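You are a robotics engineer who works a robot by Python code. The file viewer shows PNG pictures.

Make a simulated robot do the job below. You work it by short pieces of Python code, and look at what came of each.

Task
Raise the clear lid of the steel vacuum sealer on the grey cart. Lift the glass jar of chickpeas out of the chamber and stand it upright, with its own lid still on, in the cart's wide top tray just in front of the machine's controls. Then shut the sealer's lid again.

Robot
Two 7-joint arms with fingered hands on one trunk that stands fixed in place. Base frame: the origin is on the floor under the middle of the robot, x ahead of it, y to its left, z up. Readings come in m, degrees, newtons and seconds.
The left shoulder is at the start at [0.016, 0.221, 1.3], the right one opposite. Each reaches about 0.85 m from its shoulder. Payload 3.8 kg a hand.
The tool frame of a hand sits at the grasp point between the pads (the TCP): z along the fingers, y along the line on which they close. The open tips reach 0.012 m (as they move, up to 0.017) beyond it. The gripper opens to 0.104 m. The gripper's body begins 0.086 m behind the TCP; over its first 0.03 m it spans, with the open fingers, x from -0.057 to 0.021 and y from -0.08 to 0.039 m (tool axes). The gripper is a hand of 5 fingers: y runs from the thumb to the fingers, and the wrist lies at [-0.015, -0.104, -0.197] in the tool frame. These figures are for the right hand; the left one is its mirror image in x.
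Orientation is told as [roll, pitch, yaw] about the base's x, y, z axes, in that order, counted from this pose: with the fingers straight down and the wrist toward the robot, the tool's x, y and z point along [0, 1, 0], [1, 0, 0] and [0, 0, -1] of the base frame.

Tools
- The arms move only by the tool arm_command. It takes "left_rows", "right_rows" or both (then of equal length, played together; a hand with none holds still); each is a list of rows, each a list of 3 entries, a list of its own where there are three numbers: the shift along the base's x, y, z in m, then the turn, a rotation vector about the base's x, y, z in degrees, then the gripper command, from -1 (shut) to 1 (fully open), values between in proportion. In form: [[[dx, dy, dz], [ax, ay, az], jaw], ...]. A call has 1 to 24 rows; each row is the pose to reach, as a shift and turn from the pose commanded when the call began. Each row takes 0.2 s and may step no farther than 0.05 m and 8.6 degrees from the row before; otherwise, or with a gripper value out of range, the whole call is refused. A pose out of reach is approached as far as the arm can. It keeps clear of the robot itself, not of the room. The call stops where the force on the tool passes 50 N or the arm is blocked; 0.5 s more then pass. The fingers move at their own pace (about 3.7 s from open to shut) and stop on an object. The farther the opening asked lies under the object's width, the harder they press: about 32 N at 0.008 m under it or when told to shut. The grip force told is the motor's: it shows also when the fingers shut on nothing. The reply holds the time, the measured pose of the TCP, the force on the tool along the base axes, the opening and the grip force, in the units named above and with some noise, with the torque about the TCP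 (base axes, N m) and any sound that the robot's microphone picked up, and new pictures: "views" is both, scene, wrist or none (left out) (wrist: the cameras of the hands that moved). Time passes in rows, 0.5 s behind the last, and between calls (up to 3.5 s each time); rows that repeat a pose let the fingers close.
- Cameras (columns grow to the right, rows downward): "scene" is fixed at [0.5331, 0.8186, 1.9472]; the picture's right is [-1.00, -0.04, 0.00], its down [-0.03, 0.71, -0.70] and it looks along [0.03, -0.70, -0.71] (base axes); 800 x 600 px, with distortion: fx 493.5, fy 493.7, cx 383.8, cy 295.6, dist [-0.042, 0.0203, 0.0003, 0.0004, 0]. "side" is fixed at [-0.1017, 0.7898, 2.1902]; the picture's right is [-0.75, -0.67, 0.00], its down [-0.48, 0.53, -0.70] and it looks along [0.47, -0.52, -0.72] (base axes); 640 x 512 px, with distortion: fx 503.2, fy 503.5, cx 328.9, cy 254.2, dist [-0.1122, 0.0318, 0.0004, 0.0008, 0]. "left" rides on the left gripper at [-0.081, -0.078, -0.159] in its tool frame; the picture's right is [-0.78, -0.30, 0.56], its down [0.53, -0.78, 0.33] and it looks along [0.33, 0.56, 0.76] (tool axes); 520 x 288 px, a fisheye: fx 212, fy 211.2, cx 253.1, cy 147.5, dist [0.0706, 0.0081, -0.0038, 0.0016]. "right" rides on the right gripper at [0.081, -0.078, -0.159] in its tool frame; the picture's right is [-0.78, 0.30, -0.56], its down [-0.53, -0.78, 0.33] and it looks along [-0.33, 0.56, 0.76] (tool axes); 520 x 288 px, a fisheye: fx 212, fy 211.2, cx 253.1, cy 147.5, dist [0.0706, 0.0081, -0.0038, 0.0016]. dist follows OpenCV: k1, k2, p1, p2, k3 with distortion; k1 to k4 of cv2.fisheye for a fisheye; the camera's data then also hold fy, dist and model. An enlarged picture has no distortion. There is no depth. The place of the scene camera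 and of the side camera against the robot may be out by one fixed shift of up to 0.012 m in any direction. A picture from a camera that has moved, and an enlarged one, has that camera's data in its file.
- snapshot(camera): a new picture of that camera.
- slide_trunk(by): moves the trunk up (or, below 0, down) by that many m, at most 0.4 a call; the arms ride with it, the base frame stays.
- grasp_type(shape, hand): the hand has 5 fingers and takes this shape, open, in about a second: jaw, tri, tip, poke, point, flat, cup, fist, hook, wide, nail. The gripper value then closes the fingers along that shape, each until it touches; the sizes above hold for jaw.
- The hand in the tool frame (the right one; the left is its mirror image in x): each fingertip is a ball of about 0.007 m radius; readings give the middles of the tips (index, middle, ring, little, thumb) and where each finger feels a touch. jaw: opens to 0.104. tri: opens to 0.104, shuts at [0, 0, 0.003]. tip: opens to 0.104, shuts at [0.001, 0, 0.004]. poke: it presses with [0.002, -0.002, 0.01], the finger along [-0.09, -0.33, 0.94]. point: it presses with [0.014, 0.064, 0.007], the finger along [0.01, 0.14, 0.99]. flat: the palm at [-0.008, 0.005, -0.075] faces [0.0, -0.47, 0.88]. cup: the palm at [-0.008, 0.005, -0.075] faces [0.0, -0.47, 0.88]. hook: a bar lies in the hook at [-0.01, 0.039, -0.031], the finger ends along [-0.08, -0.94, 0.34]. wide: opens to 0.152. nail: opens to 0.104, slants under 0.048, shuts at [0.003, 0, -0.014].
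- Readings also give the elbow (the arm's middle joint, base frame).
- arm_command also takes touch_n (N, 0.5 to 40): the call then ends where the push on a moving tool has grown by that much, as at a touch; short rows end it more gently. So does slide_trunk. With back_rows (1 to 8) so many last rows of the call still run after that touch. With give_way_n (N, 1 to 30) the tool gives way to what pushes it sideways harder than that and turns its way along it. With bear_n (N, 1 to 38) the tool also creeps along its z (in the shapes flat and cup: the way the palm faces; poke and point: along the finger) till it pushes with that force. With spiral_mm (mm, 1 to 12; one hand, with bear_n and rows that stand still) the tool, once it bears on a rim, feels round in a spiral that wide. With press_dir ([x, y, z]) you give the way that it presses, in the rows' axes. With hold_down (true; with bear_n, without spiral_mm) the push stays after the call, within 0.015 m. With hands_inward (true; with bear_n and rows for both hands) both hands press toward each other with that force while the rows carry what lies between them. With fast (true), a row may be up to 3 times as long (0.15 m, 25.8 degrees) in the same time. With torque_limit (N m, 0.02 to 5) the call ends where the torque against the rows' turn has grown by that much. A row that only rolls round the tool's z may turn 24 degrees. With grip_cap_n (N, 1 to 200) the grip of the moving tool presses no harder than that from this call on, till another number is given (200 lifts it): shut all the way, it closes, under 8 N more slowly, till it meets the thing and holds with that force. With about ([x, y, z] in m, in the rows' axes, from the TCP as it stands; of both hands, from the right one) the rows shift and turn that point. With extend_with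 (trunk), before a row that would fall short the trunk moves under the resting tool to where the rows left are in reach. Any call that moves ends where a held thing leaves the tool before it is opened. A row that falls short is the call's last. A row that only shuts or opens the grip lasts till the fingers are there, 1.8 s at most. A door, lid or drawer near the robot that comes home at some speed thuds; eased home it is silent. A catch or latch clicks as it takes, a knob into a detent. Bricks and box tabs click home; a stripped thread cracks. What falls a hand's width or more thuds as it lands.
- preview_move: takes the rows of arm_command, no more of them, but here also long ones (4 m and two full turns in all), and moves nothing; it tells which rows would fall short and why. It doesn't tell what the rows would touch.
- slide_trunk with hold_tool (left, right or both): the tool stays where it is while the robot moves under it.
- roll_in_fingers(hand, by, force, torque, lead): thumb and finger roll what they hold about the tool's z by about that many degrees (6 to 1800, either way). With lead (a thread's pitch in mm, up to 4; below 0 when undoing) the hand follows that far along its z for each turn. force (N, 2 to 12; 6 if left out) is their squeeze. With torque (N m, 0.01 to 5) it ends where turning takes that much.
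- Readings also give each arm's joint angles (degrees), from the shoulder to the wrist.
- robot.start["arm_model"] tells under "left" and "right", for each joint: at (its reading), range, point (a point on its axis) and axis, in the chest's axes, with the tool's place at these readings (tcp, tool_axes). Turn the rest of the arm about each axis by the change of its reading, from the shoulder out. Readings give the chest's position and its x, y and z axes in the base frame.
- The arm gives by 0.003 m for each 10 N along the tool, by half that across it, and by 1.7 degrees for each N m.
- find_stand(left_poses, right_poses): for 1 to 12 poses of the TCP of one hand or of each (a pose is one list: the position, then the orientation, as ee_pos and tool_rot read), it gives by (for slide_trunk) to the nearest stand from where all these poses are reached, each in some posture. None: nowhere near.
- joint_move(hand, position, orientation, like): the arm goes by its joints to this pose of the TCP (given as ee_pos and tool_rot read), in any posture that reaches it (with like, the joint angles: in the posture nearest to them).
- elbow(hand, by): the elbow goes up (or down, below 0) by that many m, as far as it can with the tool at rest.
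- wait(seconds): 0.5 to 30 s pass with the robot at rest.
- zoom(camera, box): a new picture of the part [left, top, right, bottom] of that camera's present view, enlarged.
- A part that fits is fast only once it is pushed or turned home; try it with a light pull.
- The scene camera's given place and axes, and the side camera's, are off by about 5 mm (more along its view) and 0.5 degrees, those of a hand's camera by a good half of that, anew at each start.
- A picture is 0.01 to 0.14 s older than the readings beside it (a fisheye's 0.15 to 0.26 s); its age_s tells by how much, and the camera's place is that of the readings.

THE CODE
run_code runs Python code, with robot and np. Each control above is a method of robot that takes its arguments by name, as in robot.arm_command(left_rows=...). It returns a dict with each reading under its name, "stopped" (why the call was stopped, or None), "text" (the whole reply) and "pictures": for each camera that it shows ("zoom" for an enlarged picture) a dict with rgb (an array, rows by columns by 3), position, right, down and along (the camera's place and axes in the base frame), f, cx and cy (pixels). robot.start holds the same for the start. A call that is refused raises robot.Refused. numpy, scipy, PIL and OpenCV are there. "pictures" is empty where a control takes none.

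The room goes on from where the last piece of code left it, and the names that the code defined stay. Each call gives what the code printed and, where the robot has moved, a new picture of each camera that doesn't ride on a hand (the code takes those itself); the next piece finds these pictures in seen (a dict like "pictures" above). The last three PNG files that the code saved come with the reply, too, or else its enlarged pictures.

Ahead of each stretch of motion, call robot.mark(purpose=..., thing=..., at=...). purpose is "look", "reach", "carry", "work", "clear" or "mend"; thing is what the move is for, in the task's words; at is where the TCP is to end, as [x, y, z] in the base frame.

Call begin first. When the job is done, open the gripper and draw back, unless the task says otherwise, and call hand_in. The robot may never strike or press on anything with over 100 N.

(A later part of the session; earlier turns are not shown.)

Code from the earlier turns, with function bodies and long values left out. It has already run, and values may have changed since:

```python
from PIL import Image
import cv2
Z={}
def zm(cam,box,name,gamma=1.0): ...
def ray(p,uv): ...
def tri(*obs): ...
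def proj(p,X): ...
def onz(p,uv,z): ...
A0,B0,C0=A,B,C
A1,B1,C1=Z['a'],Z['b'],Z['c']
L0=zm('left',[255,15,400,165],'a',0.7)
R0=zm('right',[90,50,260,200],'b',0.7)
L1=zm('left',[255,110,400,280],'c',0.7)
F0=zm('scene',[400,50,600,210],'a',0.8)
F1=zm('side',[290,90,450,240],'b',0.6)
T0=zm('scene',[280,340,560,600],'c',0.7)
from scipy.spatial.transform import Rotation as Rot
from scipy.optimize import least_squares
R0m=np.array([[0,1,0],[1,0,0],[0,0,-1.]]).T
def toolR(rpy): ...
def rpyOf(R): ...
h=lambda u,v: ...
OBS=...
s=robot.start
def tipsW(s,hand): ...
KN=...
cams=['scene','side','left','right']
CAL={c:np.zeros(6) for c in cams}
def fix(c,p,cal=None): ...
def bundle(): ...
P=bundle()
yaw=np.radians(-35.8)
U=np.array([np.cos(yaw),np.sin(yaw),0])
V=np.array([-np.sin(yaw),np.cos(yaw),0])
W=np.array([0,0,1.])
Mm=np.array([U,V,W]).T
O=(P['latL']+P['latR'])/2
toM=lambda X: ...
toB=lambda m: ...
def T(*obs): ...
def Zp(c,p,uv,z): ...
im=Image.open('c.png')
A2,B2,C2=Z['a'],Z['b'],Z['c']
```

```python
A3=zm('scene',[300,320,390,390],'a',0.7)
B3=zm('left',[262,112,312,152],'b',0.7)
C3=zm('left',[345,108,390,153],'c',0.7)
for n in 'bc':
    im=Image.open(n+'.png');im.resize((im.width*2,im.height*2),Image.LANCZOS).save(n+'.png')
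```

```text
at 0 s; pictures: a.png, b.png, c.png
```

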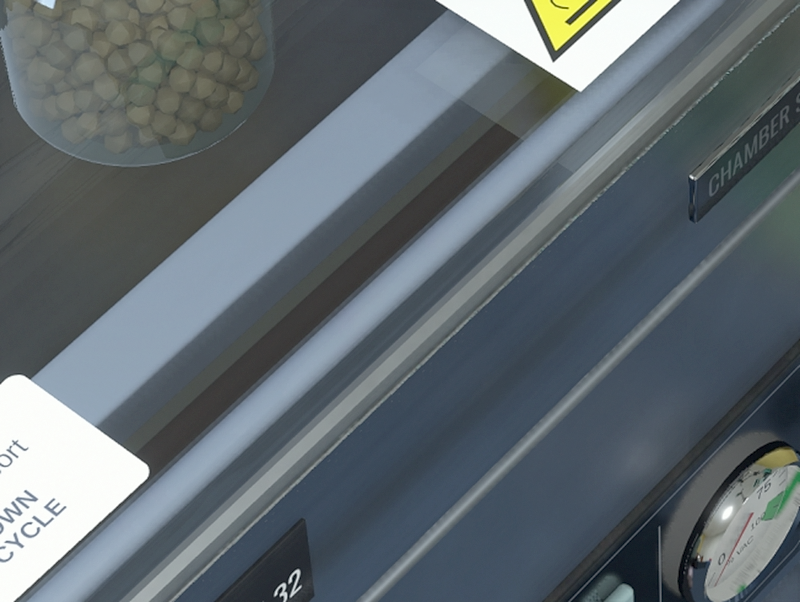

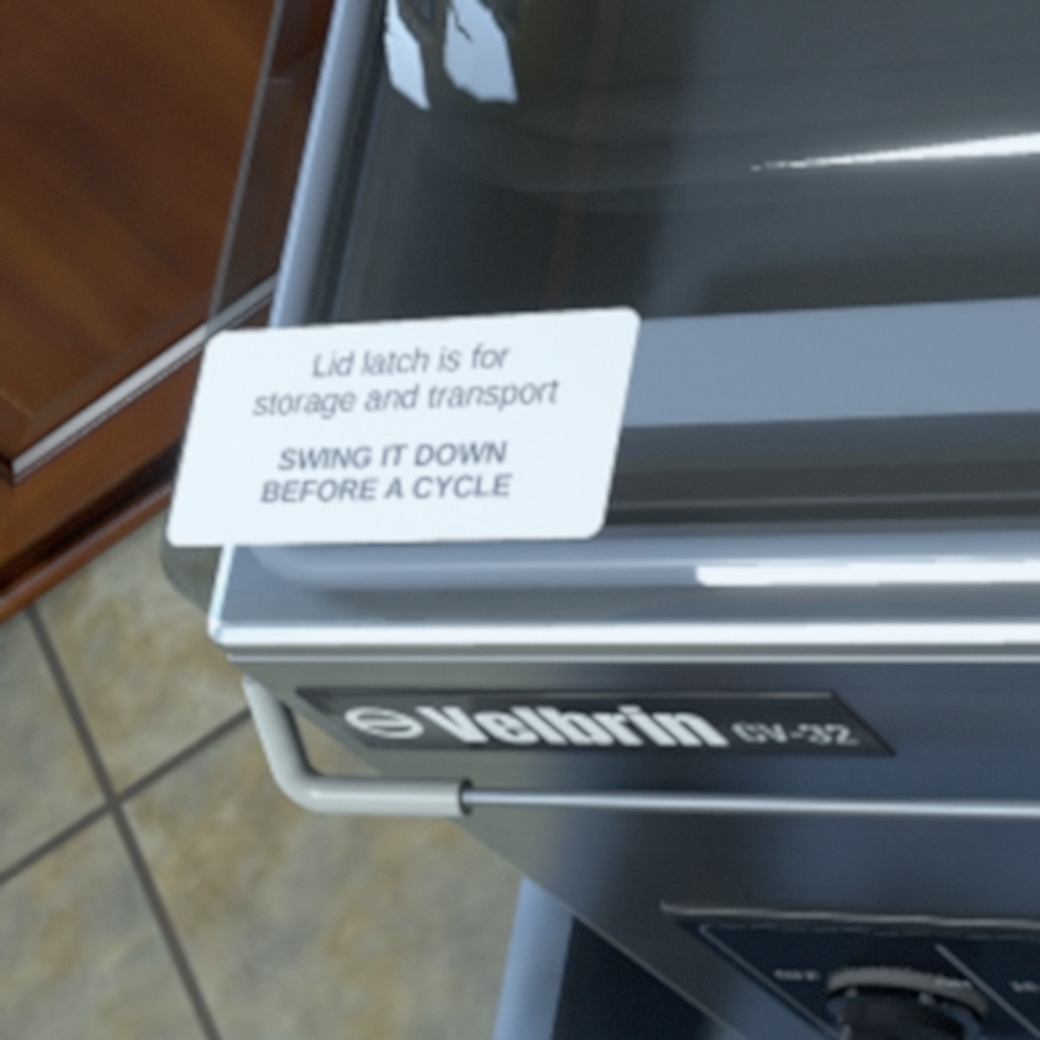

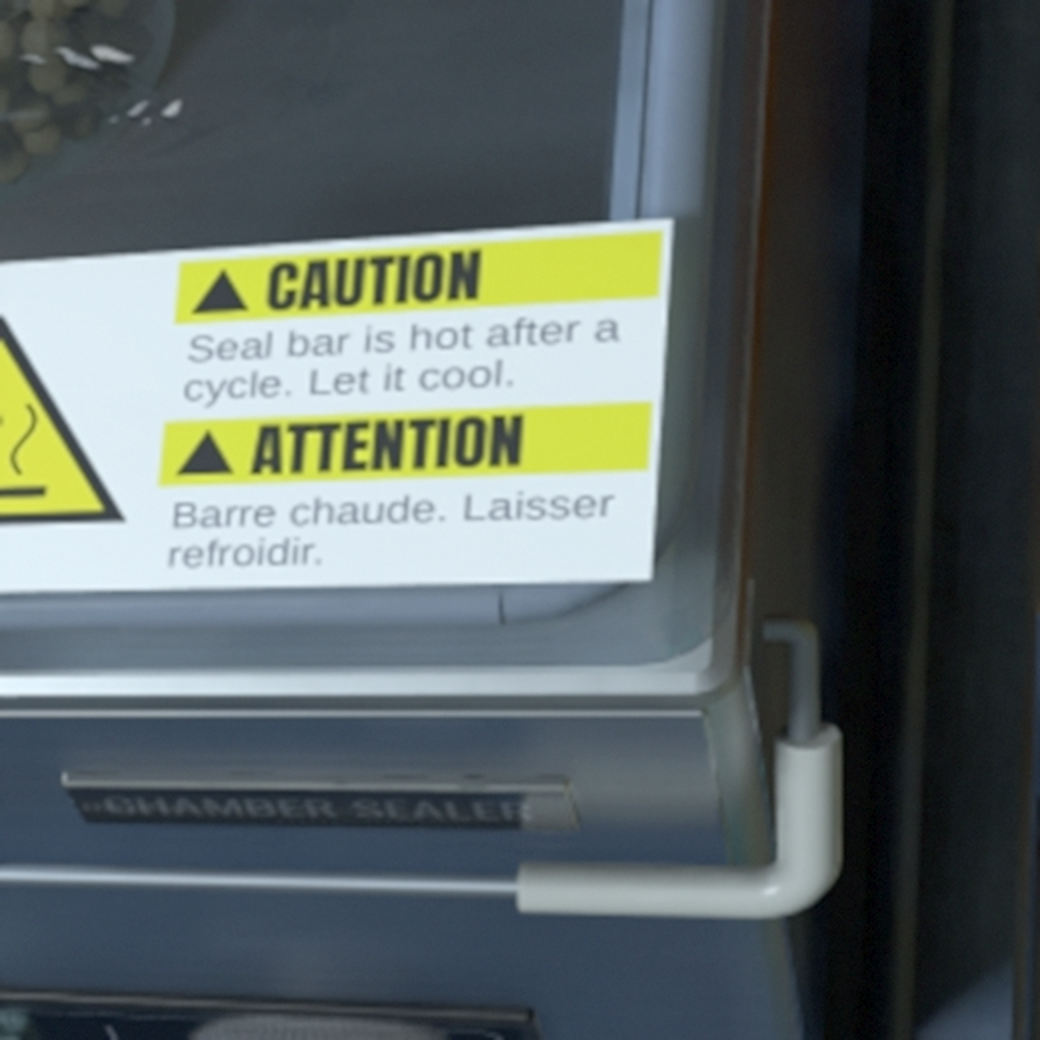

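```python
A4=zm('side',[205,268,255,318],'a',0.5)
B4=zm('side',[310,248,360,298],'b',0.5)
C4=zm('scene',[135,255,235,345],'c',0.6)
for n in 'ab':
    im=Image.open(n+'.png');im.resize((im.width*2,im.height*2),Image.LANCZOS).save(n+'.png')
```

```text
at 0 s; pictures: c.png, a.png, b.png
```

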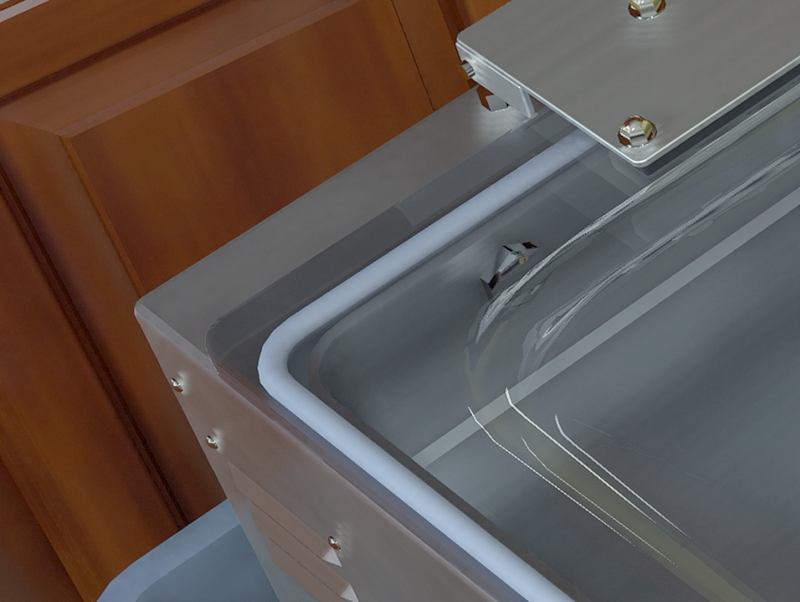

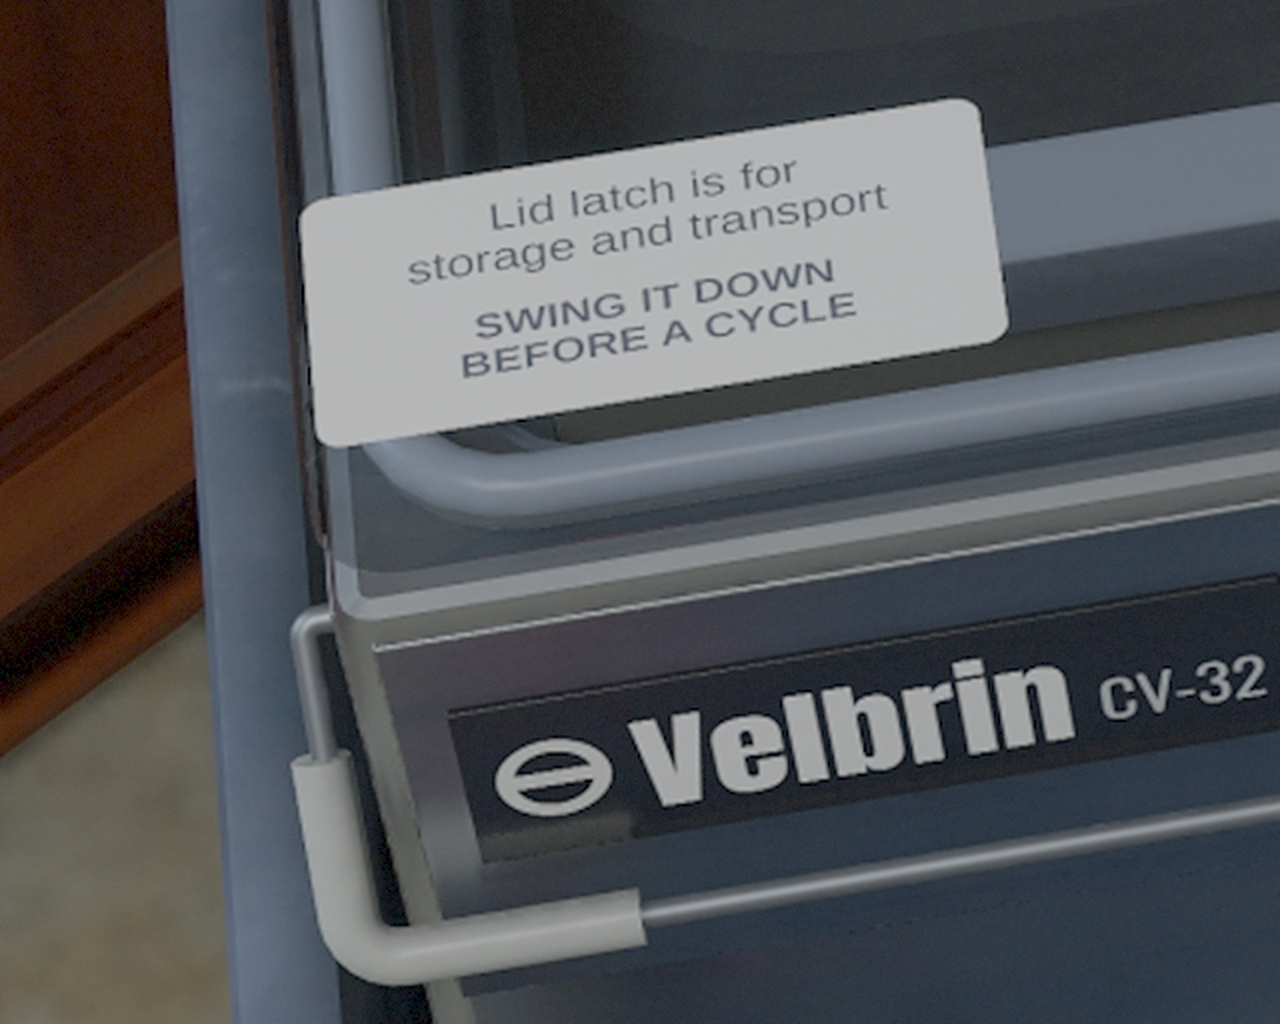

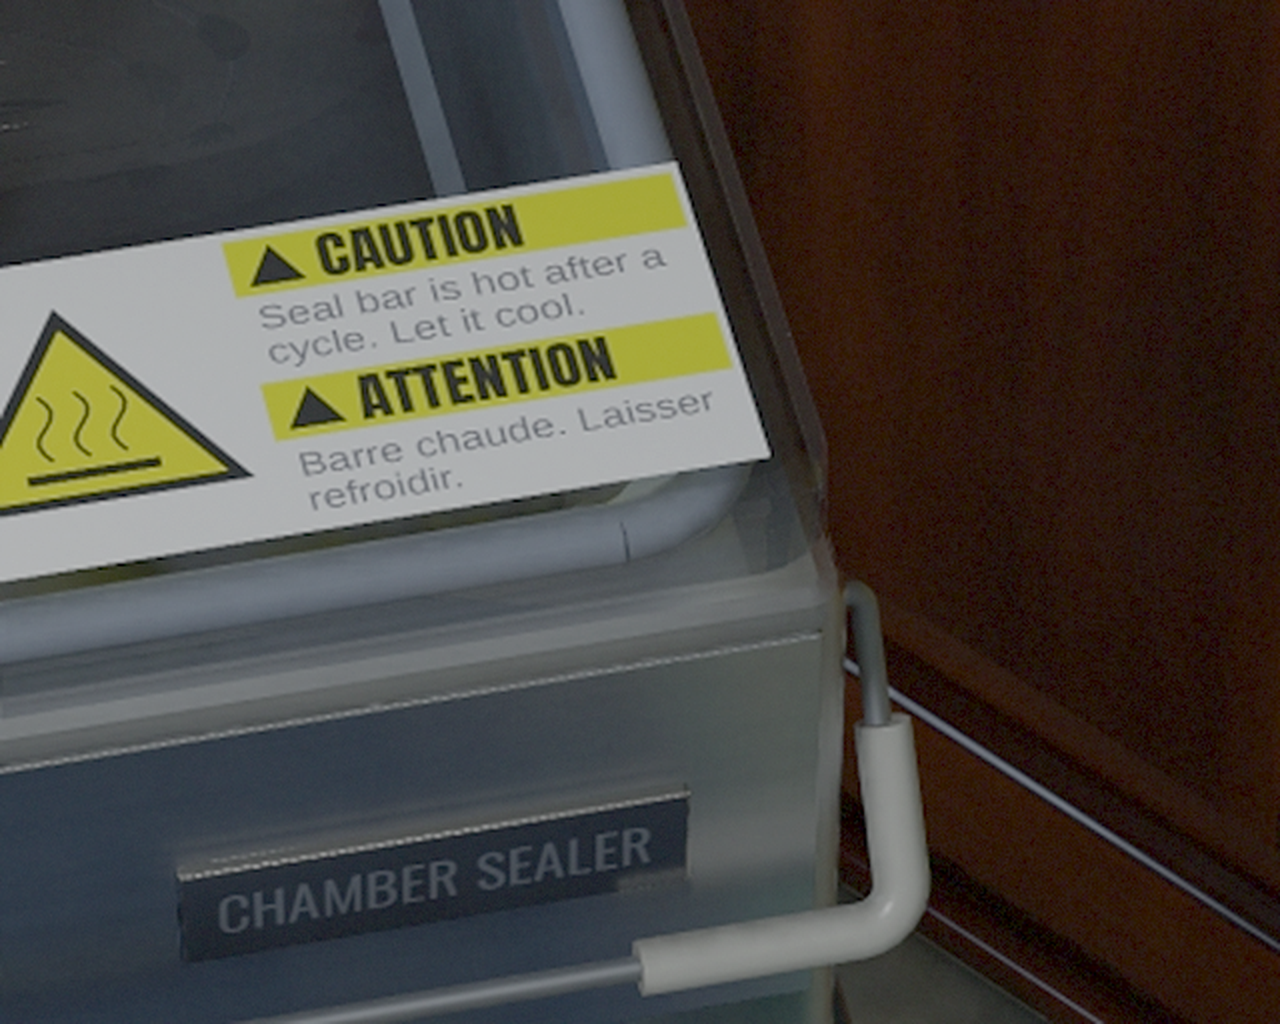

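```python
OBS['latL']=[('scene',A0,(443,441)),('side',A4,h(644,915)),('left',B3,h(467,797)),('right',R0,h(165,397))]
OBS['latR']=[('scene',B0,(540,474)),('side',B4,h(641,966)),('left',C3,h(519,888)),('right',C2,h(378,480))]
OBS['cauFR']=[('scene',B2,(459,266)),('side',B4,h(770,457)),('left',C3,h(652,579)),('right',C2,h(646,444))]
OBS['cauBR']=[('scene',B2,(164,96)),('side',B4,h(677,161)),('left',C3,h(673,219)),('right',C2,h(1035,283))]
OBS['plTL']=[('scene',A2,(322,477)),('side',A4,h(377,650)),('left',B3,h(228,657))]
OBS['plTR']=[('scene',B2,(527,396)),('side',B4,h(820,633)),('left',C3,h(703,712)),('right',C2,h(560,545))]
OBS['namTL']=[('scene',A2,(386,497)),('side',A4,h(448,712)),('left',B3,h(298,690))]
P=bundle()
d=P['plTL']-P['plTR'];print(np.degrees(np.arctan2(-d[0],d[1])),np.linalg.norm(d))
d=P['latL']-P['latR'];print(np.degrees(np.arctan2(-d[0],d[1])),np.linalg.norm(d))
for n in P: print(n,toM(P[n]))
print('bodyBL',T(('scene',C4,(137,303)),('side',B1,(66,191)),('right',R0,h(830,247))))
print('bodyBR',T(('scene',A1,(622,73)),('left',L0,h(781,121))))
print('seam',T(('scene',B2,(371,398)),('side',B4,h(626,540)),('left',C3,h(501,607))))
```

```text
scene [ 0.0047 -0.0072 -0.0017] [0.2    0.2163 0.4347]
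side [ 0.0028 -0.0088 -0.0008] [-0.2131 -0.1947 -0.0953]
left [-0.0004 -0.0025 -0.0044] [-0.0511 -0.0584 -0.1189]
right [-0.0007  0.0005  0.0017] [-0.0002 -0.0834  0.2301]
cauBL [0.6573 0.074  1.1096] [0.0021 0.002  0.0035]
cauFL [0.6092 0.109  1.1088] [0.0019 0.0019 0.0034]
cauFR [0.5387 0.012  1.1088] [0.0017 0.002  0.0034]
cauBR [ 0.5868 -0.0226  1.1095] [0.0019 0.0021 0.0035]
boltM [ 0.9905 -0.1056  1.126 ] [0.004  0.003  0.0041]
boltL [ 0.9746 -0.0361  1.1257] [0.0038 0.0026 0.004 ]
boltR [ 0.9192 -0.1093  1.1256] [0.0036 0.0029 0.004 ]
jar [0.7438 0.0244 1.1073] [0.0025 0.0022 0.0037]
latL [0.72   0.2972 1.0252] [0.0025 0.0019 0.0039]
latR [0.5358 0.0425 1.0253] [0.0018 0.002  0.004 ]
cup [0.4357 0.3181 0.8411] [0.0022 0.0024 0.0054]
plTL [0.7452 0.315  1.0806] [0.0025 0.0019 0.0036]
plTR [0.5268 0.0139 1.0815] [0.0017 0.002  0.0036]
namTL [0.7396 0.309  1.0653] [0.0025 0.0019 0.0037]
16.915818791502396 201
-35.956546981070254 0.37198109423135206
-35.86517853465009 0.31425030283426797
cauBL [ 0.0806 -0.0607  1.1096]
cauFL [ 0.0212 -0.0605  1.1088]
cauFR [ 0.0207 -0.1804  1.1088]
cauBR [ 0.08   -0.1804  1.1095]
boltM [ 0.4559 -0.0116  1.126 ]
boltL [0.4024 0.0356 1.1257]
boltR [ 0.4003 -0.0562  1.1256]
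jar [ 0.1798 -0.0504  1.1073]
latL [0.0009 0.1569 1.0252]
latR [ 0.0005 -0.1573  1.0253]
cup [-0.2419  0.0076  0.8411]
plTL [0.011  0.1861 1.0806]
plTR [ 0.01   -0.1858  1.0815]
namTL [0.01   0.178  1.0653]
bodyBL (array([0.5057, 0.1871, 1.0896]), array([0.0008, 0.0008, 0.001 ]))
bodyBR (array([ 0.5067, -0.1881,  1.0883]), array([0.0006, 0.0006]))
seam (array([ 0.0219, -0.1598,  1.0949]), array([0.0002, 0.0003, 0.0005]))
at 0 s; pictures: none, as the robot has not moved
```

```python
def rrect(u0,u1,v0,v1,r,z):
    pts=[]
    for (cu,cv_,a0) in [(u1-r,v1-r,0),(u0+r,v1-r,90),(u0+r,v0+r,180),(u1-r,v0+r,270)]:
        for a in np.radians(np.linspace(a0,a0+90,8)): pts.append([cu+r*np.cos(a),cv_+r*np.sin(a),z])
    pts.append(pts[0]);pts=np.array(pts)
    out=[]
    for a,b in zip(pts[:-1],pts[1:]):
        n=max(1,int(np.linalg.norm(b-a)/0.002));out+=list(np.linspace(a,b,n,endpoint=False))
    return np.array(out)
def over(c,p,curves,name,sc=1,g=0.7,r=1):
    im=(255*(p['rgb']/255.)**g).astype(np.uint8)
    im=cv2.resize(im,None,fx=sc,fy=sc,interpolation=cv2.INTER_CUBIC).copy()
    for pts,col in curves:
        for u,v in proj(fix(c,p),toB(pts)):
            if abs(u)<5000 and abs(v)<5000: cv2.circle(im,(int(round((u+.5)*sc-.5)),int(round((v+.5)*sc-.5))),r,col,-1)
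    Image.fromarray(im).save(name+'.png')
cur=[(rrect(0.011,0.455,-0.19,0.19,0.012,1.109),(255,0,0)),(rrect(0.011,0.455,-0.19,0.19,0.012,1.094),(0,255,0)),(rrect(0.011,0.51,-0.19,0.19,0.005,1.086),(0,128,255))]
over('scene',A2,cur,'a',1.5);over('scene',B2,cur,'b',1.5);over('left',B3,cur,'c',2)
```

```text
at 0 s; pictures: a.png, b.png, c.png
```

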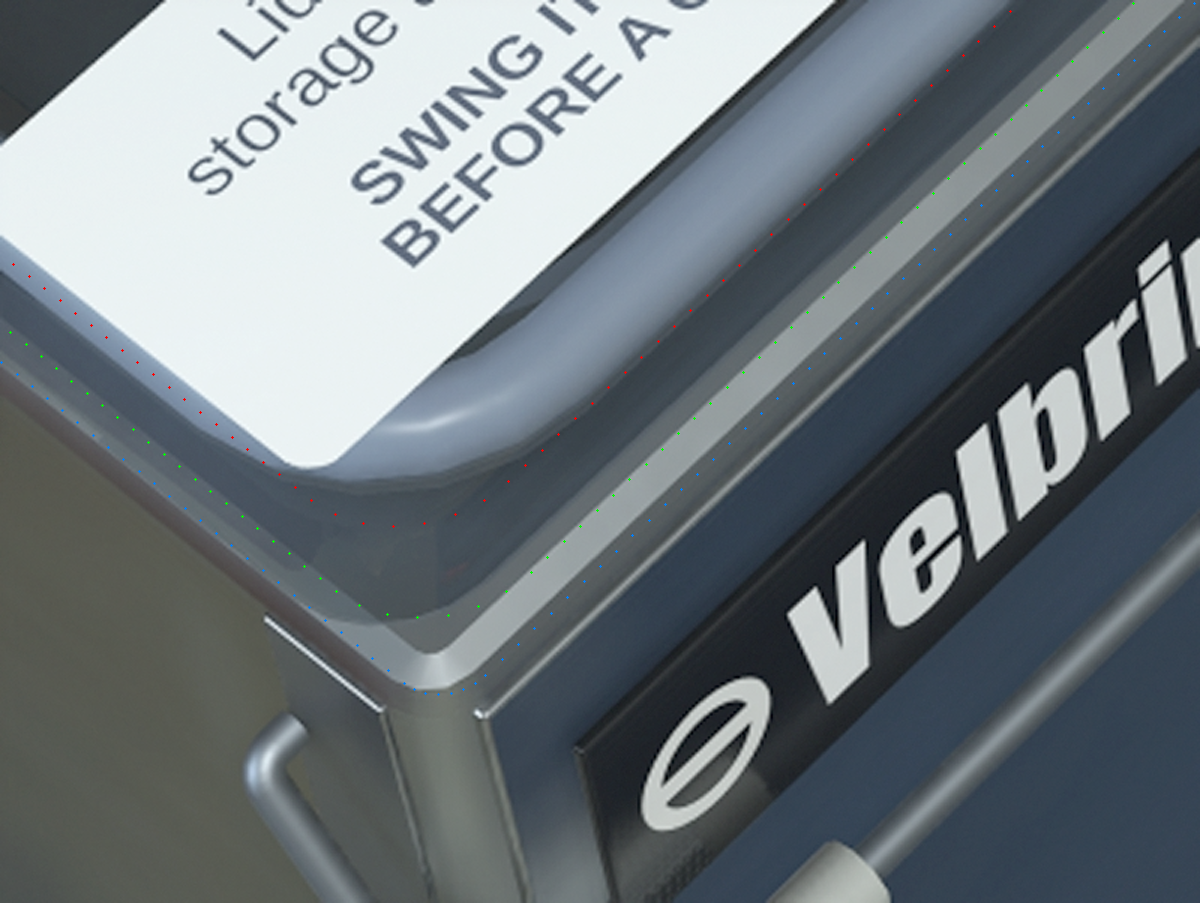

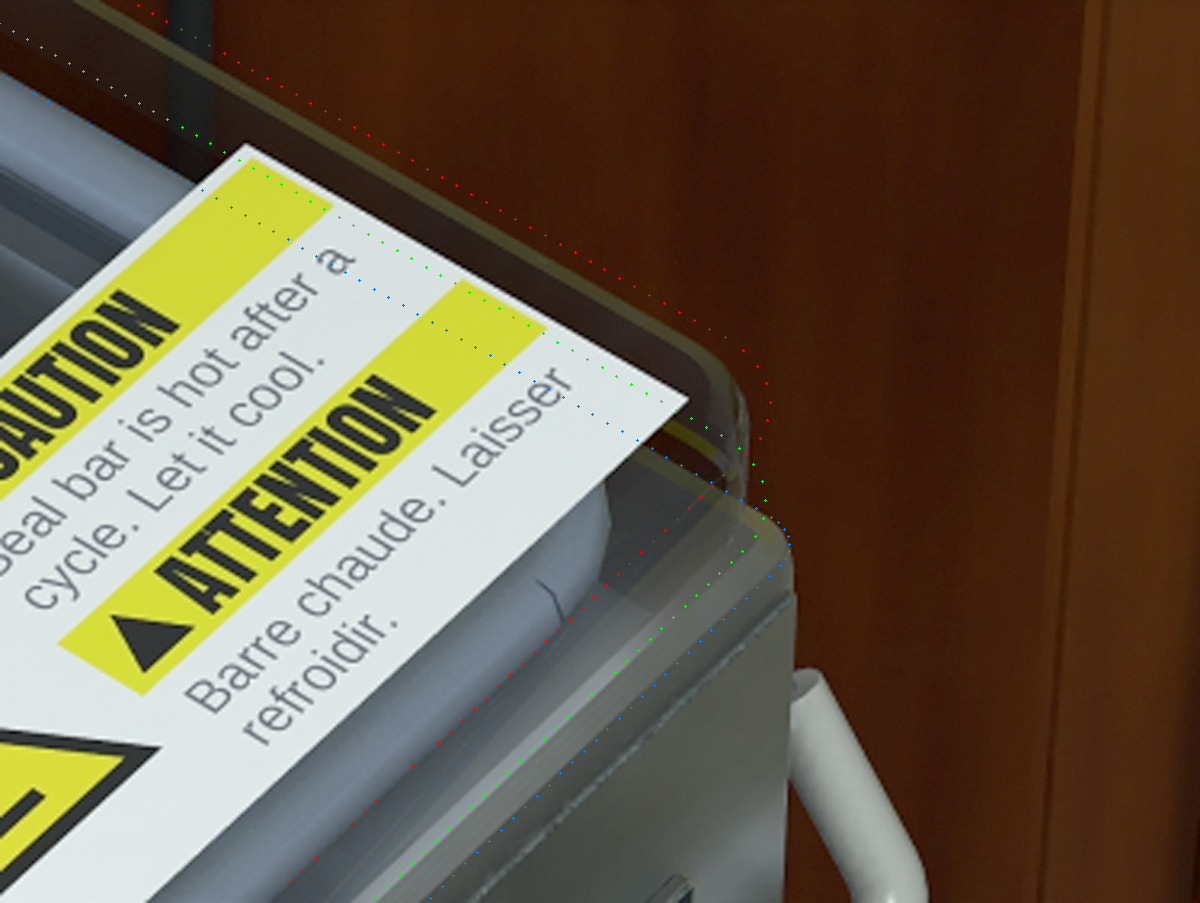

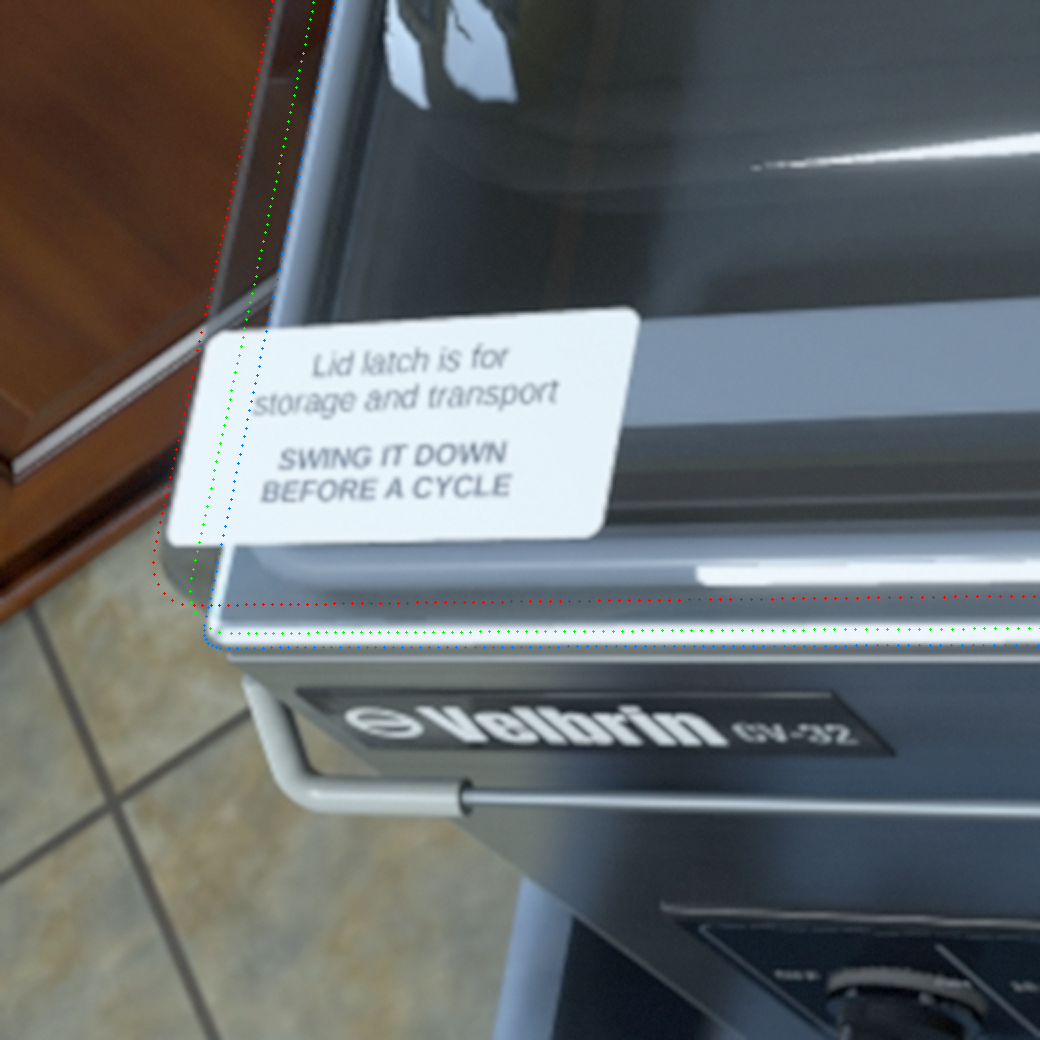

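```python
def circ(c,r,z,n=90):
    a=np.linspace(0,2*np.pi,n);return np.stack([c[0]+r*np.cos(a),c[1]+r*np.sin(a),np.full(n,z)],1)
J=toM(P['jar'])
cur=[(circ(J,0.032,1.107),(255,0,0)),(circ(J,0.032,1.090),(255,255,0)),(circ(J,0.0375,1.07),(0,255,0)),(circ(J,0.0375,1.01),(0,128,255))]
over('scene',C1,cur,'a',1.5,0.6)
JR=zm('right',[152,110,192,150],'b')
over('right',JR,cur,'b',2,0.6)
G=zm('side',[225,305,365,405],'c',0.5)
im=Image.open('c.png');im.resize((im.width*2,im.height*2),Image.LANCZOS).save('c.png')
```

```text
at 0 s; pictures: a.png, b.png, c.png
```

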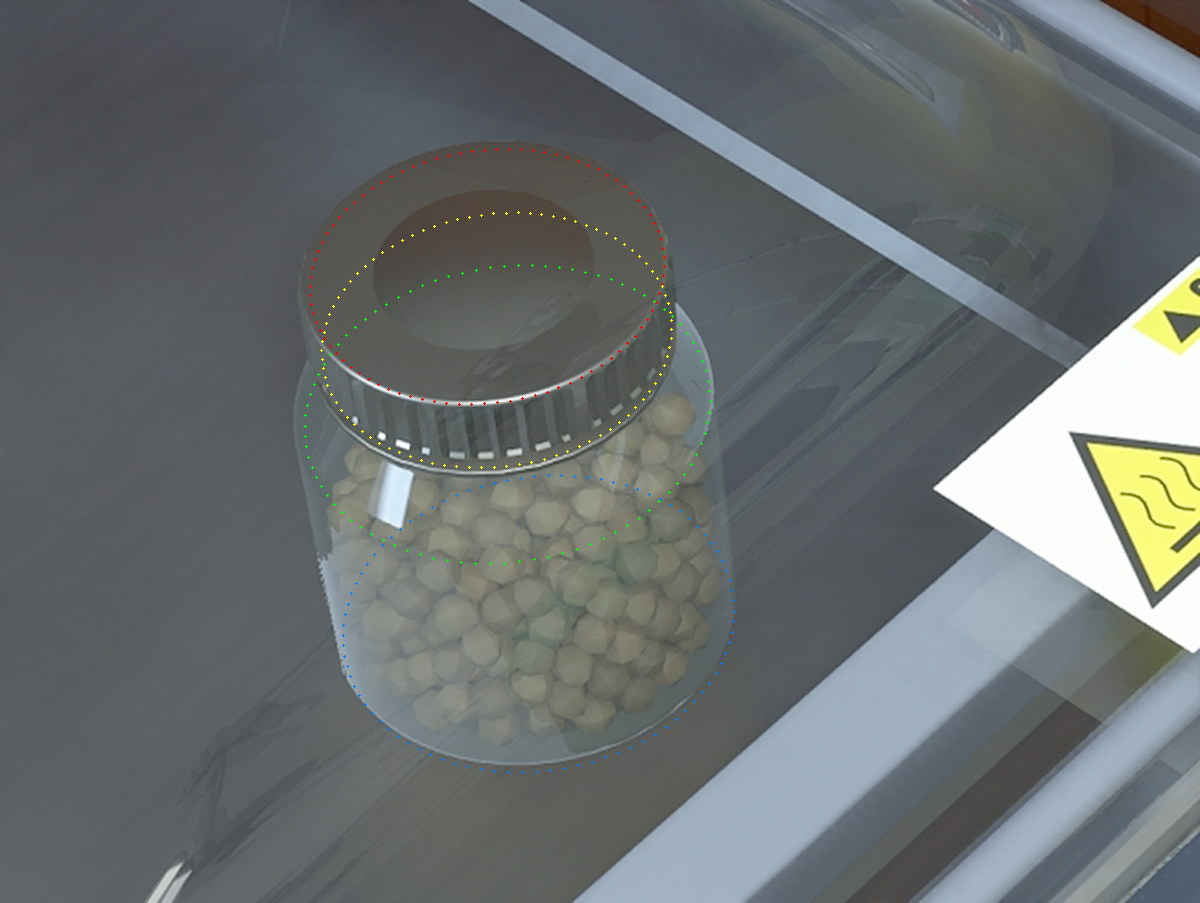

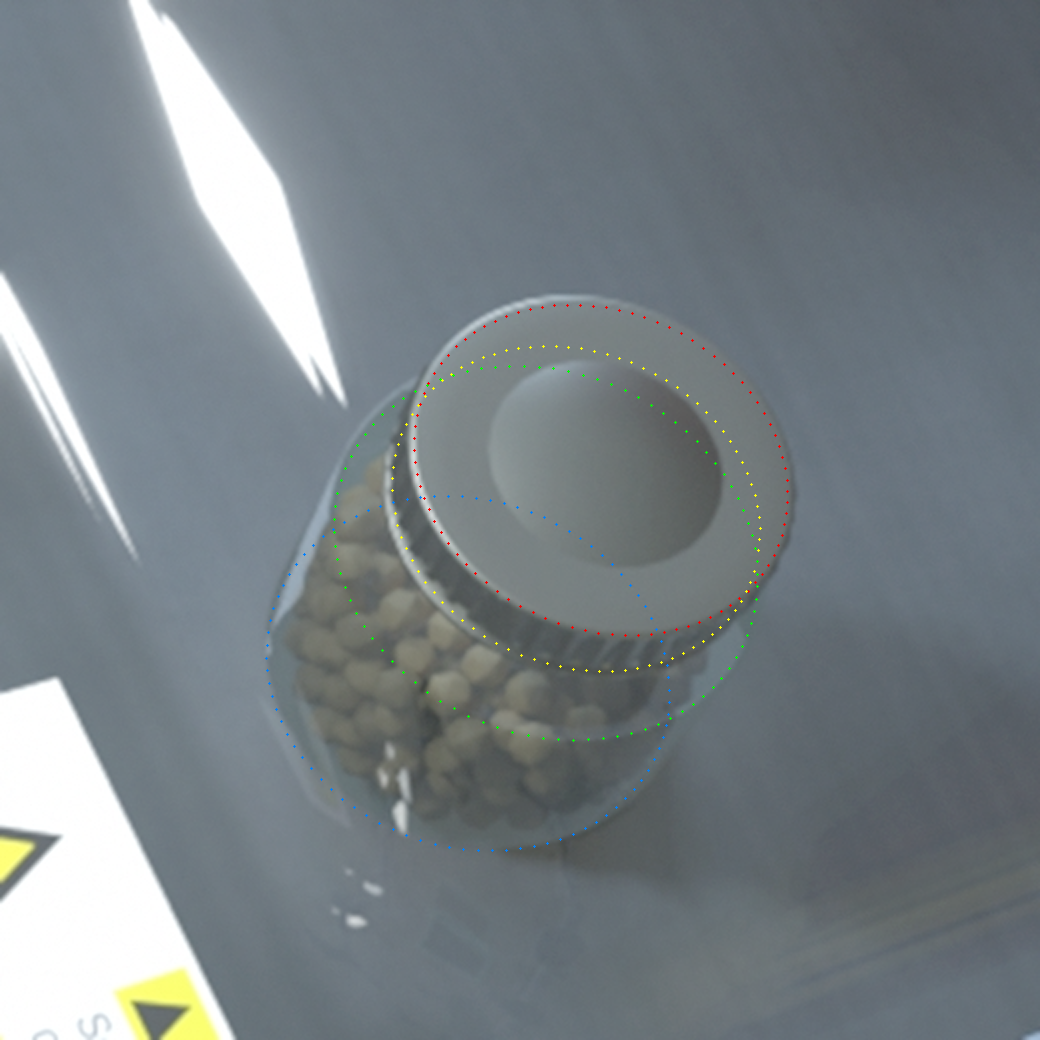

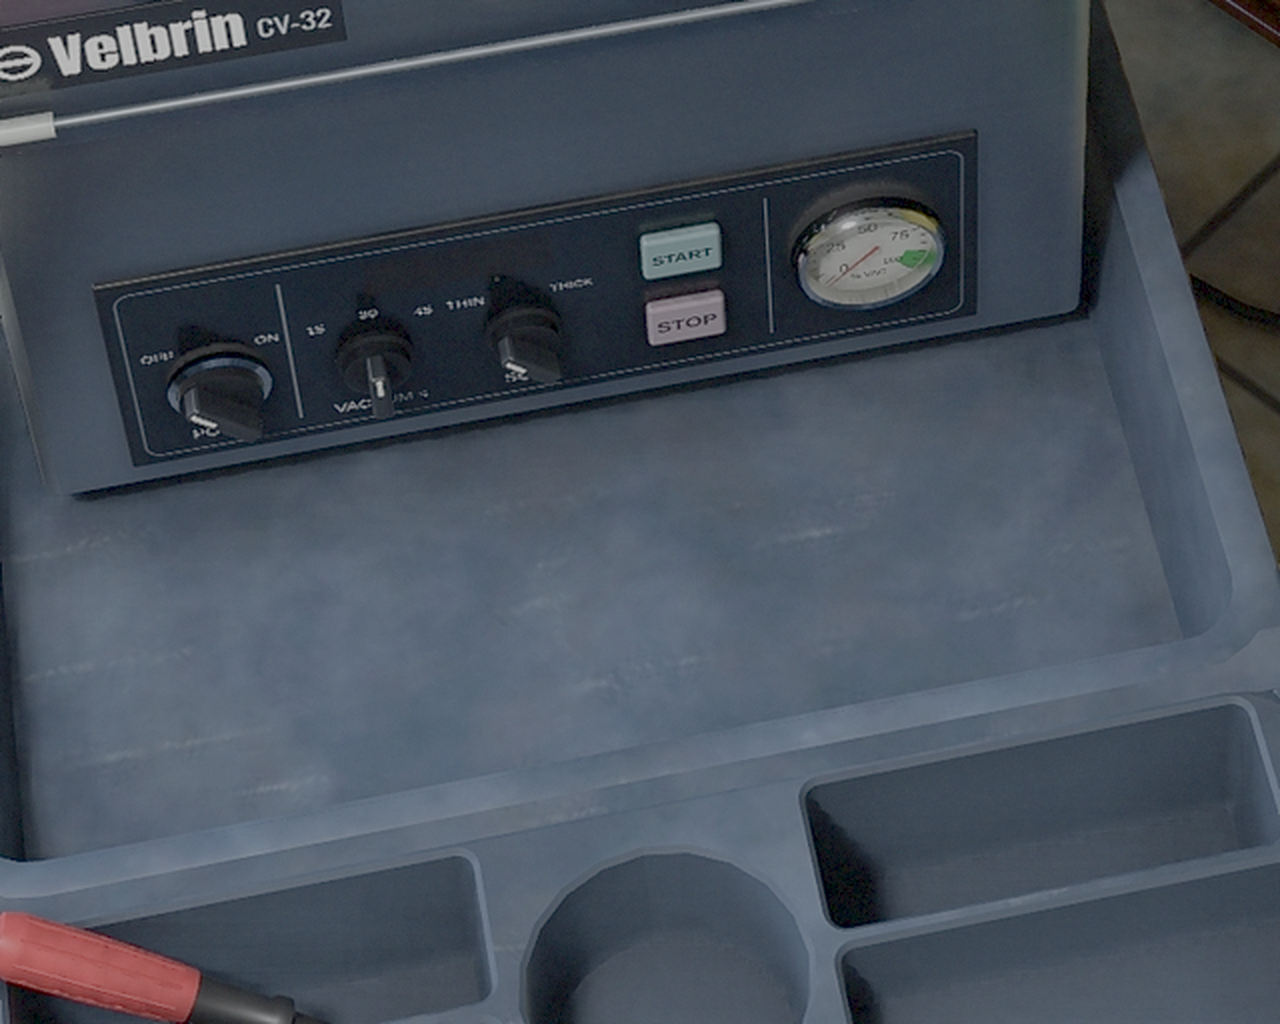

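```python
print('scratch1',T(('side',G,h(828,535)),('left',L1,h(628,382)),('right',R0,h(165,838))))
print('scratch2',T(('side',G,h(275,787)),('left',L1,h(350,428))))
print('scratch3',T(('side',G,h(90,545)),('scene',T0,(145,325))))
print('bodyBotL',T(('side',G,h(62,493)),('scene',T0,(133,313))))
print('bodyBotR',T(('side',G,h(1075,308)),('left',L1,h(742,292)),('scene',T0,(353,88))))
print('panel BL',T(('side',G,h(133,465)),('scene',T0,(157,288))))
print('pocket',T(('side',G,h(808,787)),('left',L1,h(507,515)),('scene',T0,(424,239))))
print('pocket2',T(('side',G,h(472,857)),('left',L1,h(364,489)),('scene',T0,(359,322))))
for uv in [(250,410),(350,283),(465,145),(215,412),(440,120)]: print(uv,Zp('scene',T0,uv,0.843))
for uv in [(230,425),(480,470),(740,508),(750,970),(200,775)]: print(uv,Zp('left',L1,h(*uv),0.843))
print('knobs',T(('side',G,h(220,425)),('scene',T0,(187,252))),T(('side',G,h(530,368)),('scene',T0,(256,181))))
AM=robot.start['arm_model']
def chestT(s): return np.array(s['chest position']),np.array(s['chest axes']).T
def fk(hand,q,ch):
    m=AM[hand];R=np.eye(3);t=np.zeros(3);pts=[];axs=[]
    for i in range(7):
        a=np.array(m['axis'][i]);a=a/np.linalg.norm(a);p=np.array(m['point'][i])
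        pts.append(R@p+t);axs.append(R@a)
        Ri=cv2.Rodrigues(a*np.radians(q[i]-m['at'][i]))[0]
        t=t+R@(p-Ri@p);R=R@Ri
    cp,cR=ch
    return cp+cR@(R@np.array(m['tcp'])+t),cR@R@np.array(m['tool_axes']).T,cp+np.array(pts)@cR.T,np.array(axs)@cR.T
ch0=chestT(s)
for hd in['left','right']:
    p,R,pts,ax=fk(hd,s[hd+'_joint angles'],ch0);print(p,rpyOf(R),pts)
import inspect
print([a for a in dir(robot) if not a.startswith('_')])
```

```text
scratch1 (array([-0.0779, -0.0884,  0.8316]), array([0.0117, 0.0342, 0.0233]))
scratch2 (array([-0.1232,  0.114 ,  0.7919]), array([0.0128, 0.0128]))
scratch3 (array([0.0104, 0.1805, 0.7698]), array([0.0016, 0.0016]))
bodyBotL (array([0.0188, 0.186 , 0.7946]), array([0.0005, 0.0005]))
bodyBotR (array([ 0.0175, -0.1893,  0.7911]), array([0.0037, 0.0026, 0.006 ]))
panel BL (array([0.0074, 0.158 , 0.8207]), array([0.0001, 0.0001]))
pocket (array([-0.1849, -0.0492,  0.8479]), array([0.0004, 0.0008, 0.0004]))
pocket2 (array([-0.1851,  0.0633,  0.8453]), array([0.0011, 0.0006, 0.0006]))
(250, 410) [-0.1553  0.1959  0.843 ]
(350, 283) [-0.1527  0.0362  0.843 ]
(465, 145) [-0.1549 -0.1748  0.843 ]
(215, 412) [-0.1306  0.218   0.843 ]
(440, 120) [-0.1142 -0.1845  0.843 ]
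(230, 425) [-0.1506  0.1957  0.843 ]
(480, 470) [-0.1535 -0.0246  0.843 ]
(740, 508) [-0.1498 -0.1962  0.843 ]
(750, 970) [-0.4267 -0.2116  0.843 ]
(200, 775) [-0.4399  0.1681  0.843 ]
knobs (array([-0.0073,  0.123 ,  0.8596]), array([0.0023, 0.0023])) (array([-0.0075,  0.0146,  0.8583]), array([0.0009, 0.0009]))
[0.3806 0.2022 1.553 ] [-0.0329 -0.0306  0.0184] [[0.0164 0.1519 1.3009]
 [0.0164 0.2209 1.3009]
 [0.0285 0.2734 1.37  ]
 [0.0743 0.3755 1.5435]
 [0.1391 0.3396 1.6235]
 [0.276  0.2173 1.7503]
 [0.3092 0.2173 1.7063]]
[ 0.4593 -0.0658  1.5988] [ 0.1122 -0.1552 -0.0916] [[ 0.0164 -0.1523  1.3009]
 [ 0.0164 -0.2213  1.3009]
 [ 0.066  -0.2244  1.3731]
 [ 0.182  -0.2019  1.5424]
 [ 0.2424 -0.1812  1.6308]
 [ 0.3543 -0.0811  1.7958]
 [ 0.3876 -0.081   1.7518]]
['Refused', 'start']
at 0 s; pictures: none, as the robot has not moved
```

```python
def ik(hand,p,R,q0,ch=None,it=80,center=0.05):
    ch=ch or ch0
    rg=np.array(AM[hand]['range']);q=np.array(q0,float);mid=rg.mean(1);hw=(rg[:,1]-rg[:,0])/2
    for k in range(it):
        pp,RR,pts,ax=fk(hand,q,ch)
        e=np.r_[p-pp,0.3*Rot.from_matrix(R@RR.T).as_rotvec()]
        Jm=np.vstack([np.cross(ax,pp-pts).T,0.3*ax.T])
        Ji=Jm.T@np.linalg.inv(Jm@Jm.T+1e-4*np.eye(6))
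        dq=Ji@e
        if k<it-8: dq=dq+(np.eye(7)-Ji@Jm)@(-center*((q-mid)/hw)**3)
        dq=np.degrees(dq);m=np.abs(dq).max()
        if m>15:dq*=15/m
        q=np.clip(q+dq,rg[:,0]+2,rg[:,1]-2)
    return q,np.linalg.norm(e),pts
def Ryz(y,z):
    z=np.array(z,float);z/=np.linalg.norm(z);y=np.array(y,float);y-=z*(y@z);y/=np.linalg.norm(y)
    return np.array([np.cross(y,z),y,z]).T
def rot(ax,deg): return Rot.from_rotvec(np.array(ax)*np.radians(deg)).as_matrix()
H=toB([0.492,0,1.112])
def lidT(th,p,R):
    Q=rot(V,th);return H+Q@(p-H),Q@R
thumb=np.array([0,-0.0588,0.0015])
RLpush=rot(V,12)@Ryz(W,U)
pLpush=toB([0.013-0.008,0.0,1.100])-RLpush@thumb
print(pLpush,rpyOf(RLpush),lidT(10,pLpush,RLpush)[0])
rng=np.random.default_rng(0)
def sols(hand,p,R,n=25):
    rg=np.array(AM[hand]['range']);out=[]
    for i in range(n):
        q,e,pts=ik(hand,p,R,rng.uniform(rg[:,0],rg[:,1]),it=150,center=0.3)
        if e<1e-3 and not any(np.abs(q-o).max()<20 for o in out): out.append(q);print(np.round(q),pts[3])
    return out
print('L push');sols('left',pLpush,RLpush)
RRg=rot(W,-15)@rot(U,-5)@Ryz(W,V)
pRg=toB([0.06,-0.168,1.100])
print(RRg[:,2])
for th in(5,60):
    print('R',th);sols('right',*lidT(th,pRg,RRg))
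def Rjar(psi,beta,gam=0):
    y=rot(W,psi)@np.array([1,0,0.]);R=Ryz(y,-W);R=rot(y,-beta)@R
    f=rot(W,psi-90)@np.array([1,0,0.])
    return rot(f,gam)@R
pJ=toB([J[0],J[1],1.055])
print('jar',Rjar(35,35,5));sols('left',pJ,Rjar(35,35,5))
pT=toB([-0.085,0,0.83])
print('tray');sols('left',pT,Rjar(50,35,5))
for R in (Rjar(35,35,5),Rjar(20,20,0),Rjar(-15,0,0)):
    print(robot.find_stand(left_poses=[list(pJ)+list(rpyOf(R))])['text'])
```

```text
[0.6402 0.1612 1.1578] [  0.  -78.  -35.8] [0.6525 0.1523 1.2398]
L push
[ 24.   0.  13.  82. 106. -47. -94.] [0.1574 0.229  1.0437]
[ 28.  34. -26.  82.   0.  27.  46.] [0.1541 0.3737 1.0916]
[  45.   48.  -57.   82. -132.  -34. -164.] [0.1754 0.4218 1.1578]
[ 37.  43. -43.  82.  31.  30.  25.] [0.1654 0.4068 1.1296]
[ 0.772   0.6296 -0.0872]
R 5
[ 24.  23. -39.  90.  30.  26.   8.] [ 0.1454 -0.3165  1.055 ]
[ 55.  38. -84.  90. -98. -50. 162.] [ 0.2197 -0.3768  1.1573]
[  11.  -12.   -2.   90.  116.  -38. -110.] [ 0.095  -0.1573  1.0254]
R 60
[ 82.  22. -35.  63.  45. -34.  62.] [ 0.2939 -0.3147  1.2805]
[ 134.   24. -140.   63.  -40.   -8. -126.] [ 0.2333 -0.3224  1.4707]
[ 134.   24. -140.   63.  139.    8.   55.] [ 0.2333 -0.3223  1.4709]
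[ 100.   33.  -74.   63. -125.   21.  -93.] [ 0.2718 -0.3581  1.3479]
jar [[-0.4289  0.816   0.3875]
 [ 0.6997  0.5714 -0.4289]
 [-0.5714  0.0872 -0.816 ]]
[  87.    9. -103.   48. -133.   42.  -68.] [0.308  0.2371 1.2714]
[ 64.   3. -50.  48.  12. -52.  87.] [0.2858 0.2156 1.1847]
[  55.  -20.    4.   48.  154.   49. -121.] [0.2553 0.1252 1.1598]
tray
[  6.  13. -15.  86. -20. -43.  90.] [0.0683 0.2812 1.0185]
[  9.  21. -24.  86. 161.  46. -80.] [0.0797 0.3149 1.0303]
by: -0.2
by: -0.2
by: None
at 0 s; pictures: scene, side
```

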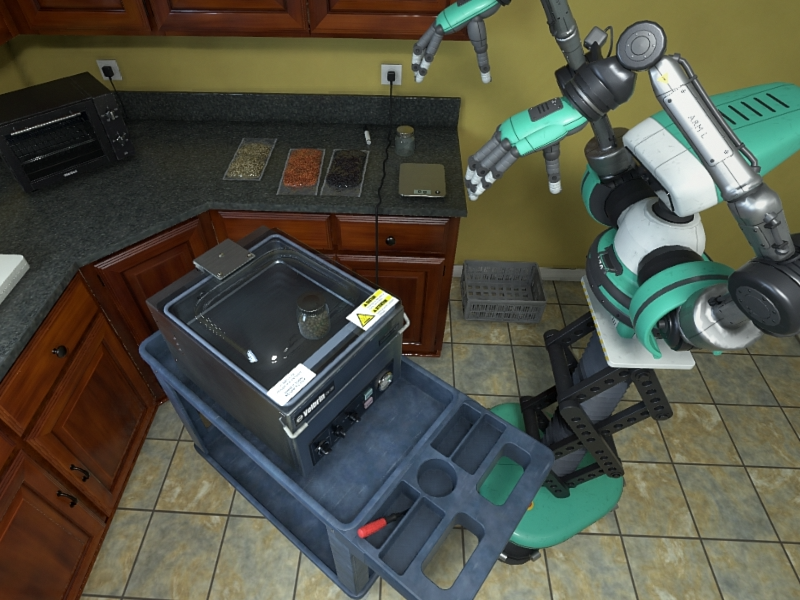

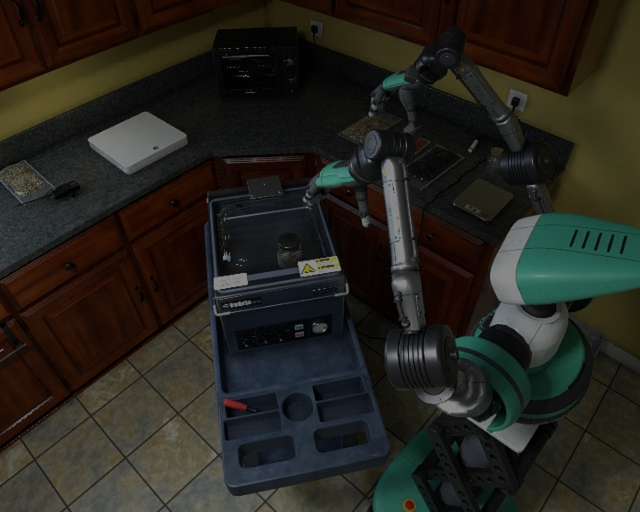

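```python
def pose(s,hd): return np.array(s[hd+'_ee_pos']),toolR(s[hd+'_tool_rot'])
def row(p0,R0_,p,R,g): return [list(map(float,p-p0)),list(map(float,np.degrees(Rot.from_matrix(R@R0_.T).as_rotvec()))),float(g)]
def pl(p,R): return [float(a) for a in list(p)+list(rpyOf(R))]
pl0,Rl0=pose(s,'left');pr0,Rr0=pose(s,'right')
RJ=Rjar(35,35,5)
seq=[(pLpush-0.05*U,RLpush),(pLpush,RLpush),lidT(6,pLpush,RLpush),(pJ-0.14*RJ[:,2]+[0,0,0.03],RJ),(pJ,RJ),(pJ+[0,0,0.13],RJ),(pT+[0,0,0.35],Rjar(50,35,5)),(pT,Rjar(50,35,5))]
r=robot.preview_move(left_rows=[row(pl0,Rl0,p,R,1) for p,R in seq]);print(r['text']);print(r.keys())
seq=[(lidT(5,pRg,RRg)[0]-0.06*V,lidT(5,pRg,RRg)[1])]+[lidT(t,pRg,RRg) for t in (5,15,25,35,45,55,60,65,70,75)]
r=robot.preview_move(right_rows=[row(pr0,Rr0,p,R,1) for p,R in seq]);print(r['text'])
for a in [(35,35,5),(35,35,10),(35,40,10),(40,45,5),(25,30,10),(15,25,15),(45,50,10)]:
    R=Rjar(*a);print(a,np.linalg.norm(pJ+R@[0.015,-0.104,-0.197]-[0.016,0.221,1.3]),robot.find_stand(left_poses=[pl(pJ,R)])['text'])
for t in (5,45,55,60,65,70): 
    p,R=lidT(t,pRg,RRg);print(t,np.linalg.norm(p+R@[-0.015,-0.104,-0.197]-[0.016,-0.221,1.3]),robot.find_stand(right_poses=[pl(p,R)])['text'])
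```

```text
left hand would fall short: row 1, 2, 3, 4, 5, 6, 7, 8 (row 1: joint 1, 7 at its end (1 is at the shoulder); short by 0.051 m and 9.0 degrees; another posture of the arm reaches the last pose; with extend_with the robot looks for a place from which the rows are in reach)
left fingertips at the last pose, as now bent (base frame): [[0.601, 0.26, 0.836], [0.592, 0.27, 0.826], [0.581, 0.282, 0.819], [0.561, 0.294, 0.826], [0.522, 0.175, 0.823]]
dict_keys(['stopped', 'text', 'left hand would fall short', 'left fingertips at the last pose, as now bent (base frame)', 'pictures'])
right hand would fall short: row 10, 11 (row 10: the arm is stretched; short by 0.007 m and 1.0 degrees; no clear posture reaches the last pose from here; with extend_with the robot looks for a place from which the rows are in reach)
right fingertips at the last pose, as now bent (base frame): [[0.878, -0.206, 1.543], [0.88, -0.212, 1.528], [0.879, -0.221, 1.513], [0.867, -0.24, 1.504], [0.78, -0.151, 1.511]]
(35, 35, 5) 0.5917274164668679 by: -0.2
(35, 35, 10) 0.5863197101535031 by: -0.2
(35, 40, 10) 0.5799974249371603 by: -0.3
(40, 45, 5) 0.5791885497281372 by: -0.3
(25, 30, 10) 0.5910448900371204 by: -0.2
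(15, 25, 15) 0.589514989999117 by: -0.2
(45, 50, 10) 0.5741929061217272 by: -0.3
5 0.4819542535969082 by: 0.0
45 0.4751456101952237 by: 0.0
55 0.5288139434035568 by: 0.0
60 0.5605215844965176 by: 0.0
65 0.5945194990093882 by: None
70 0.6302001984096939 by: None
at 0 s; pictures: scene, side
```

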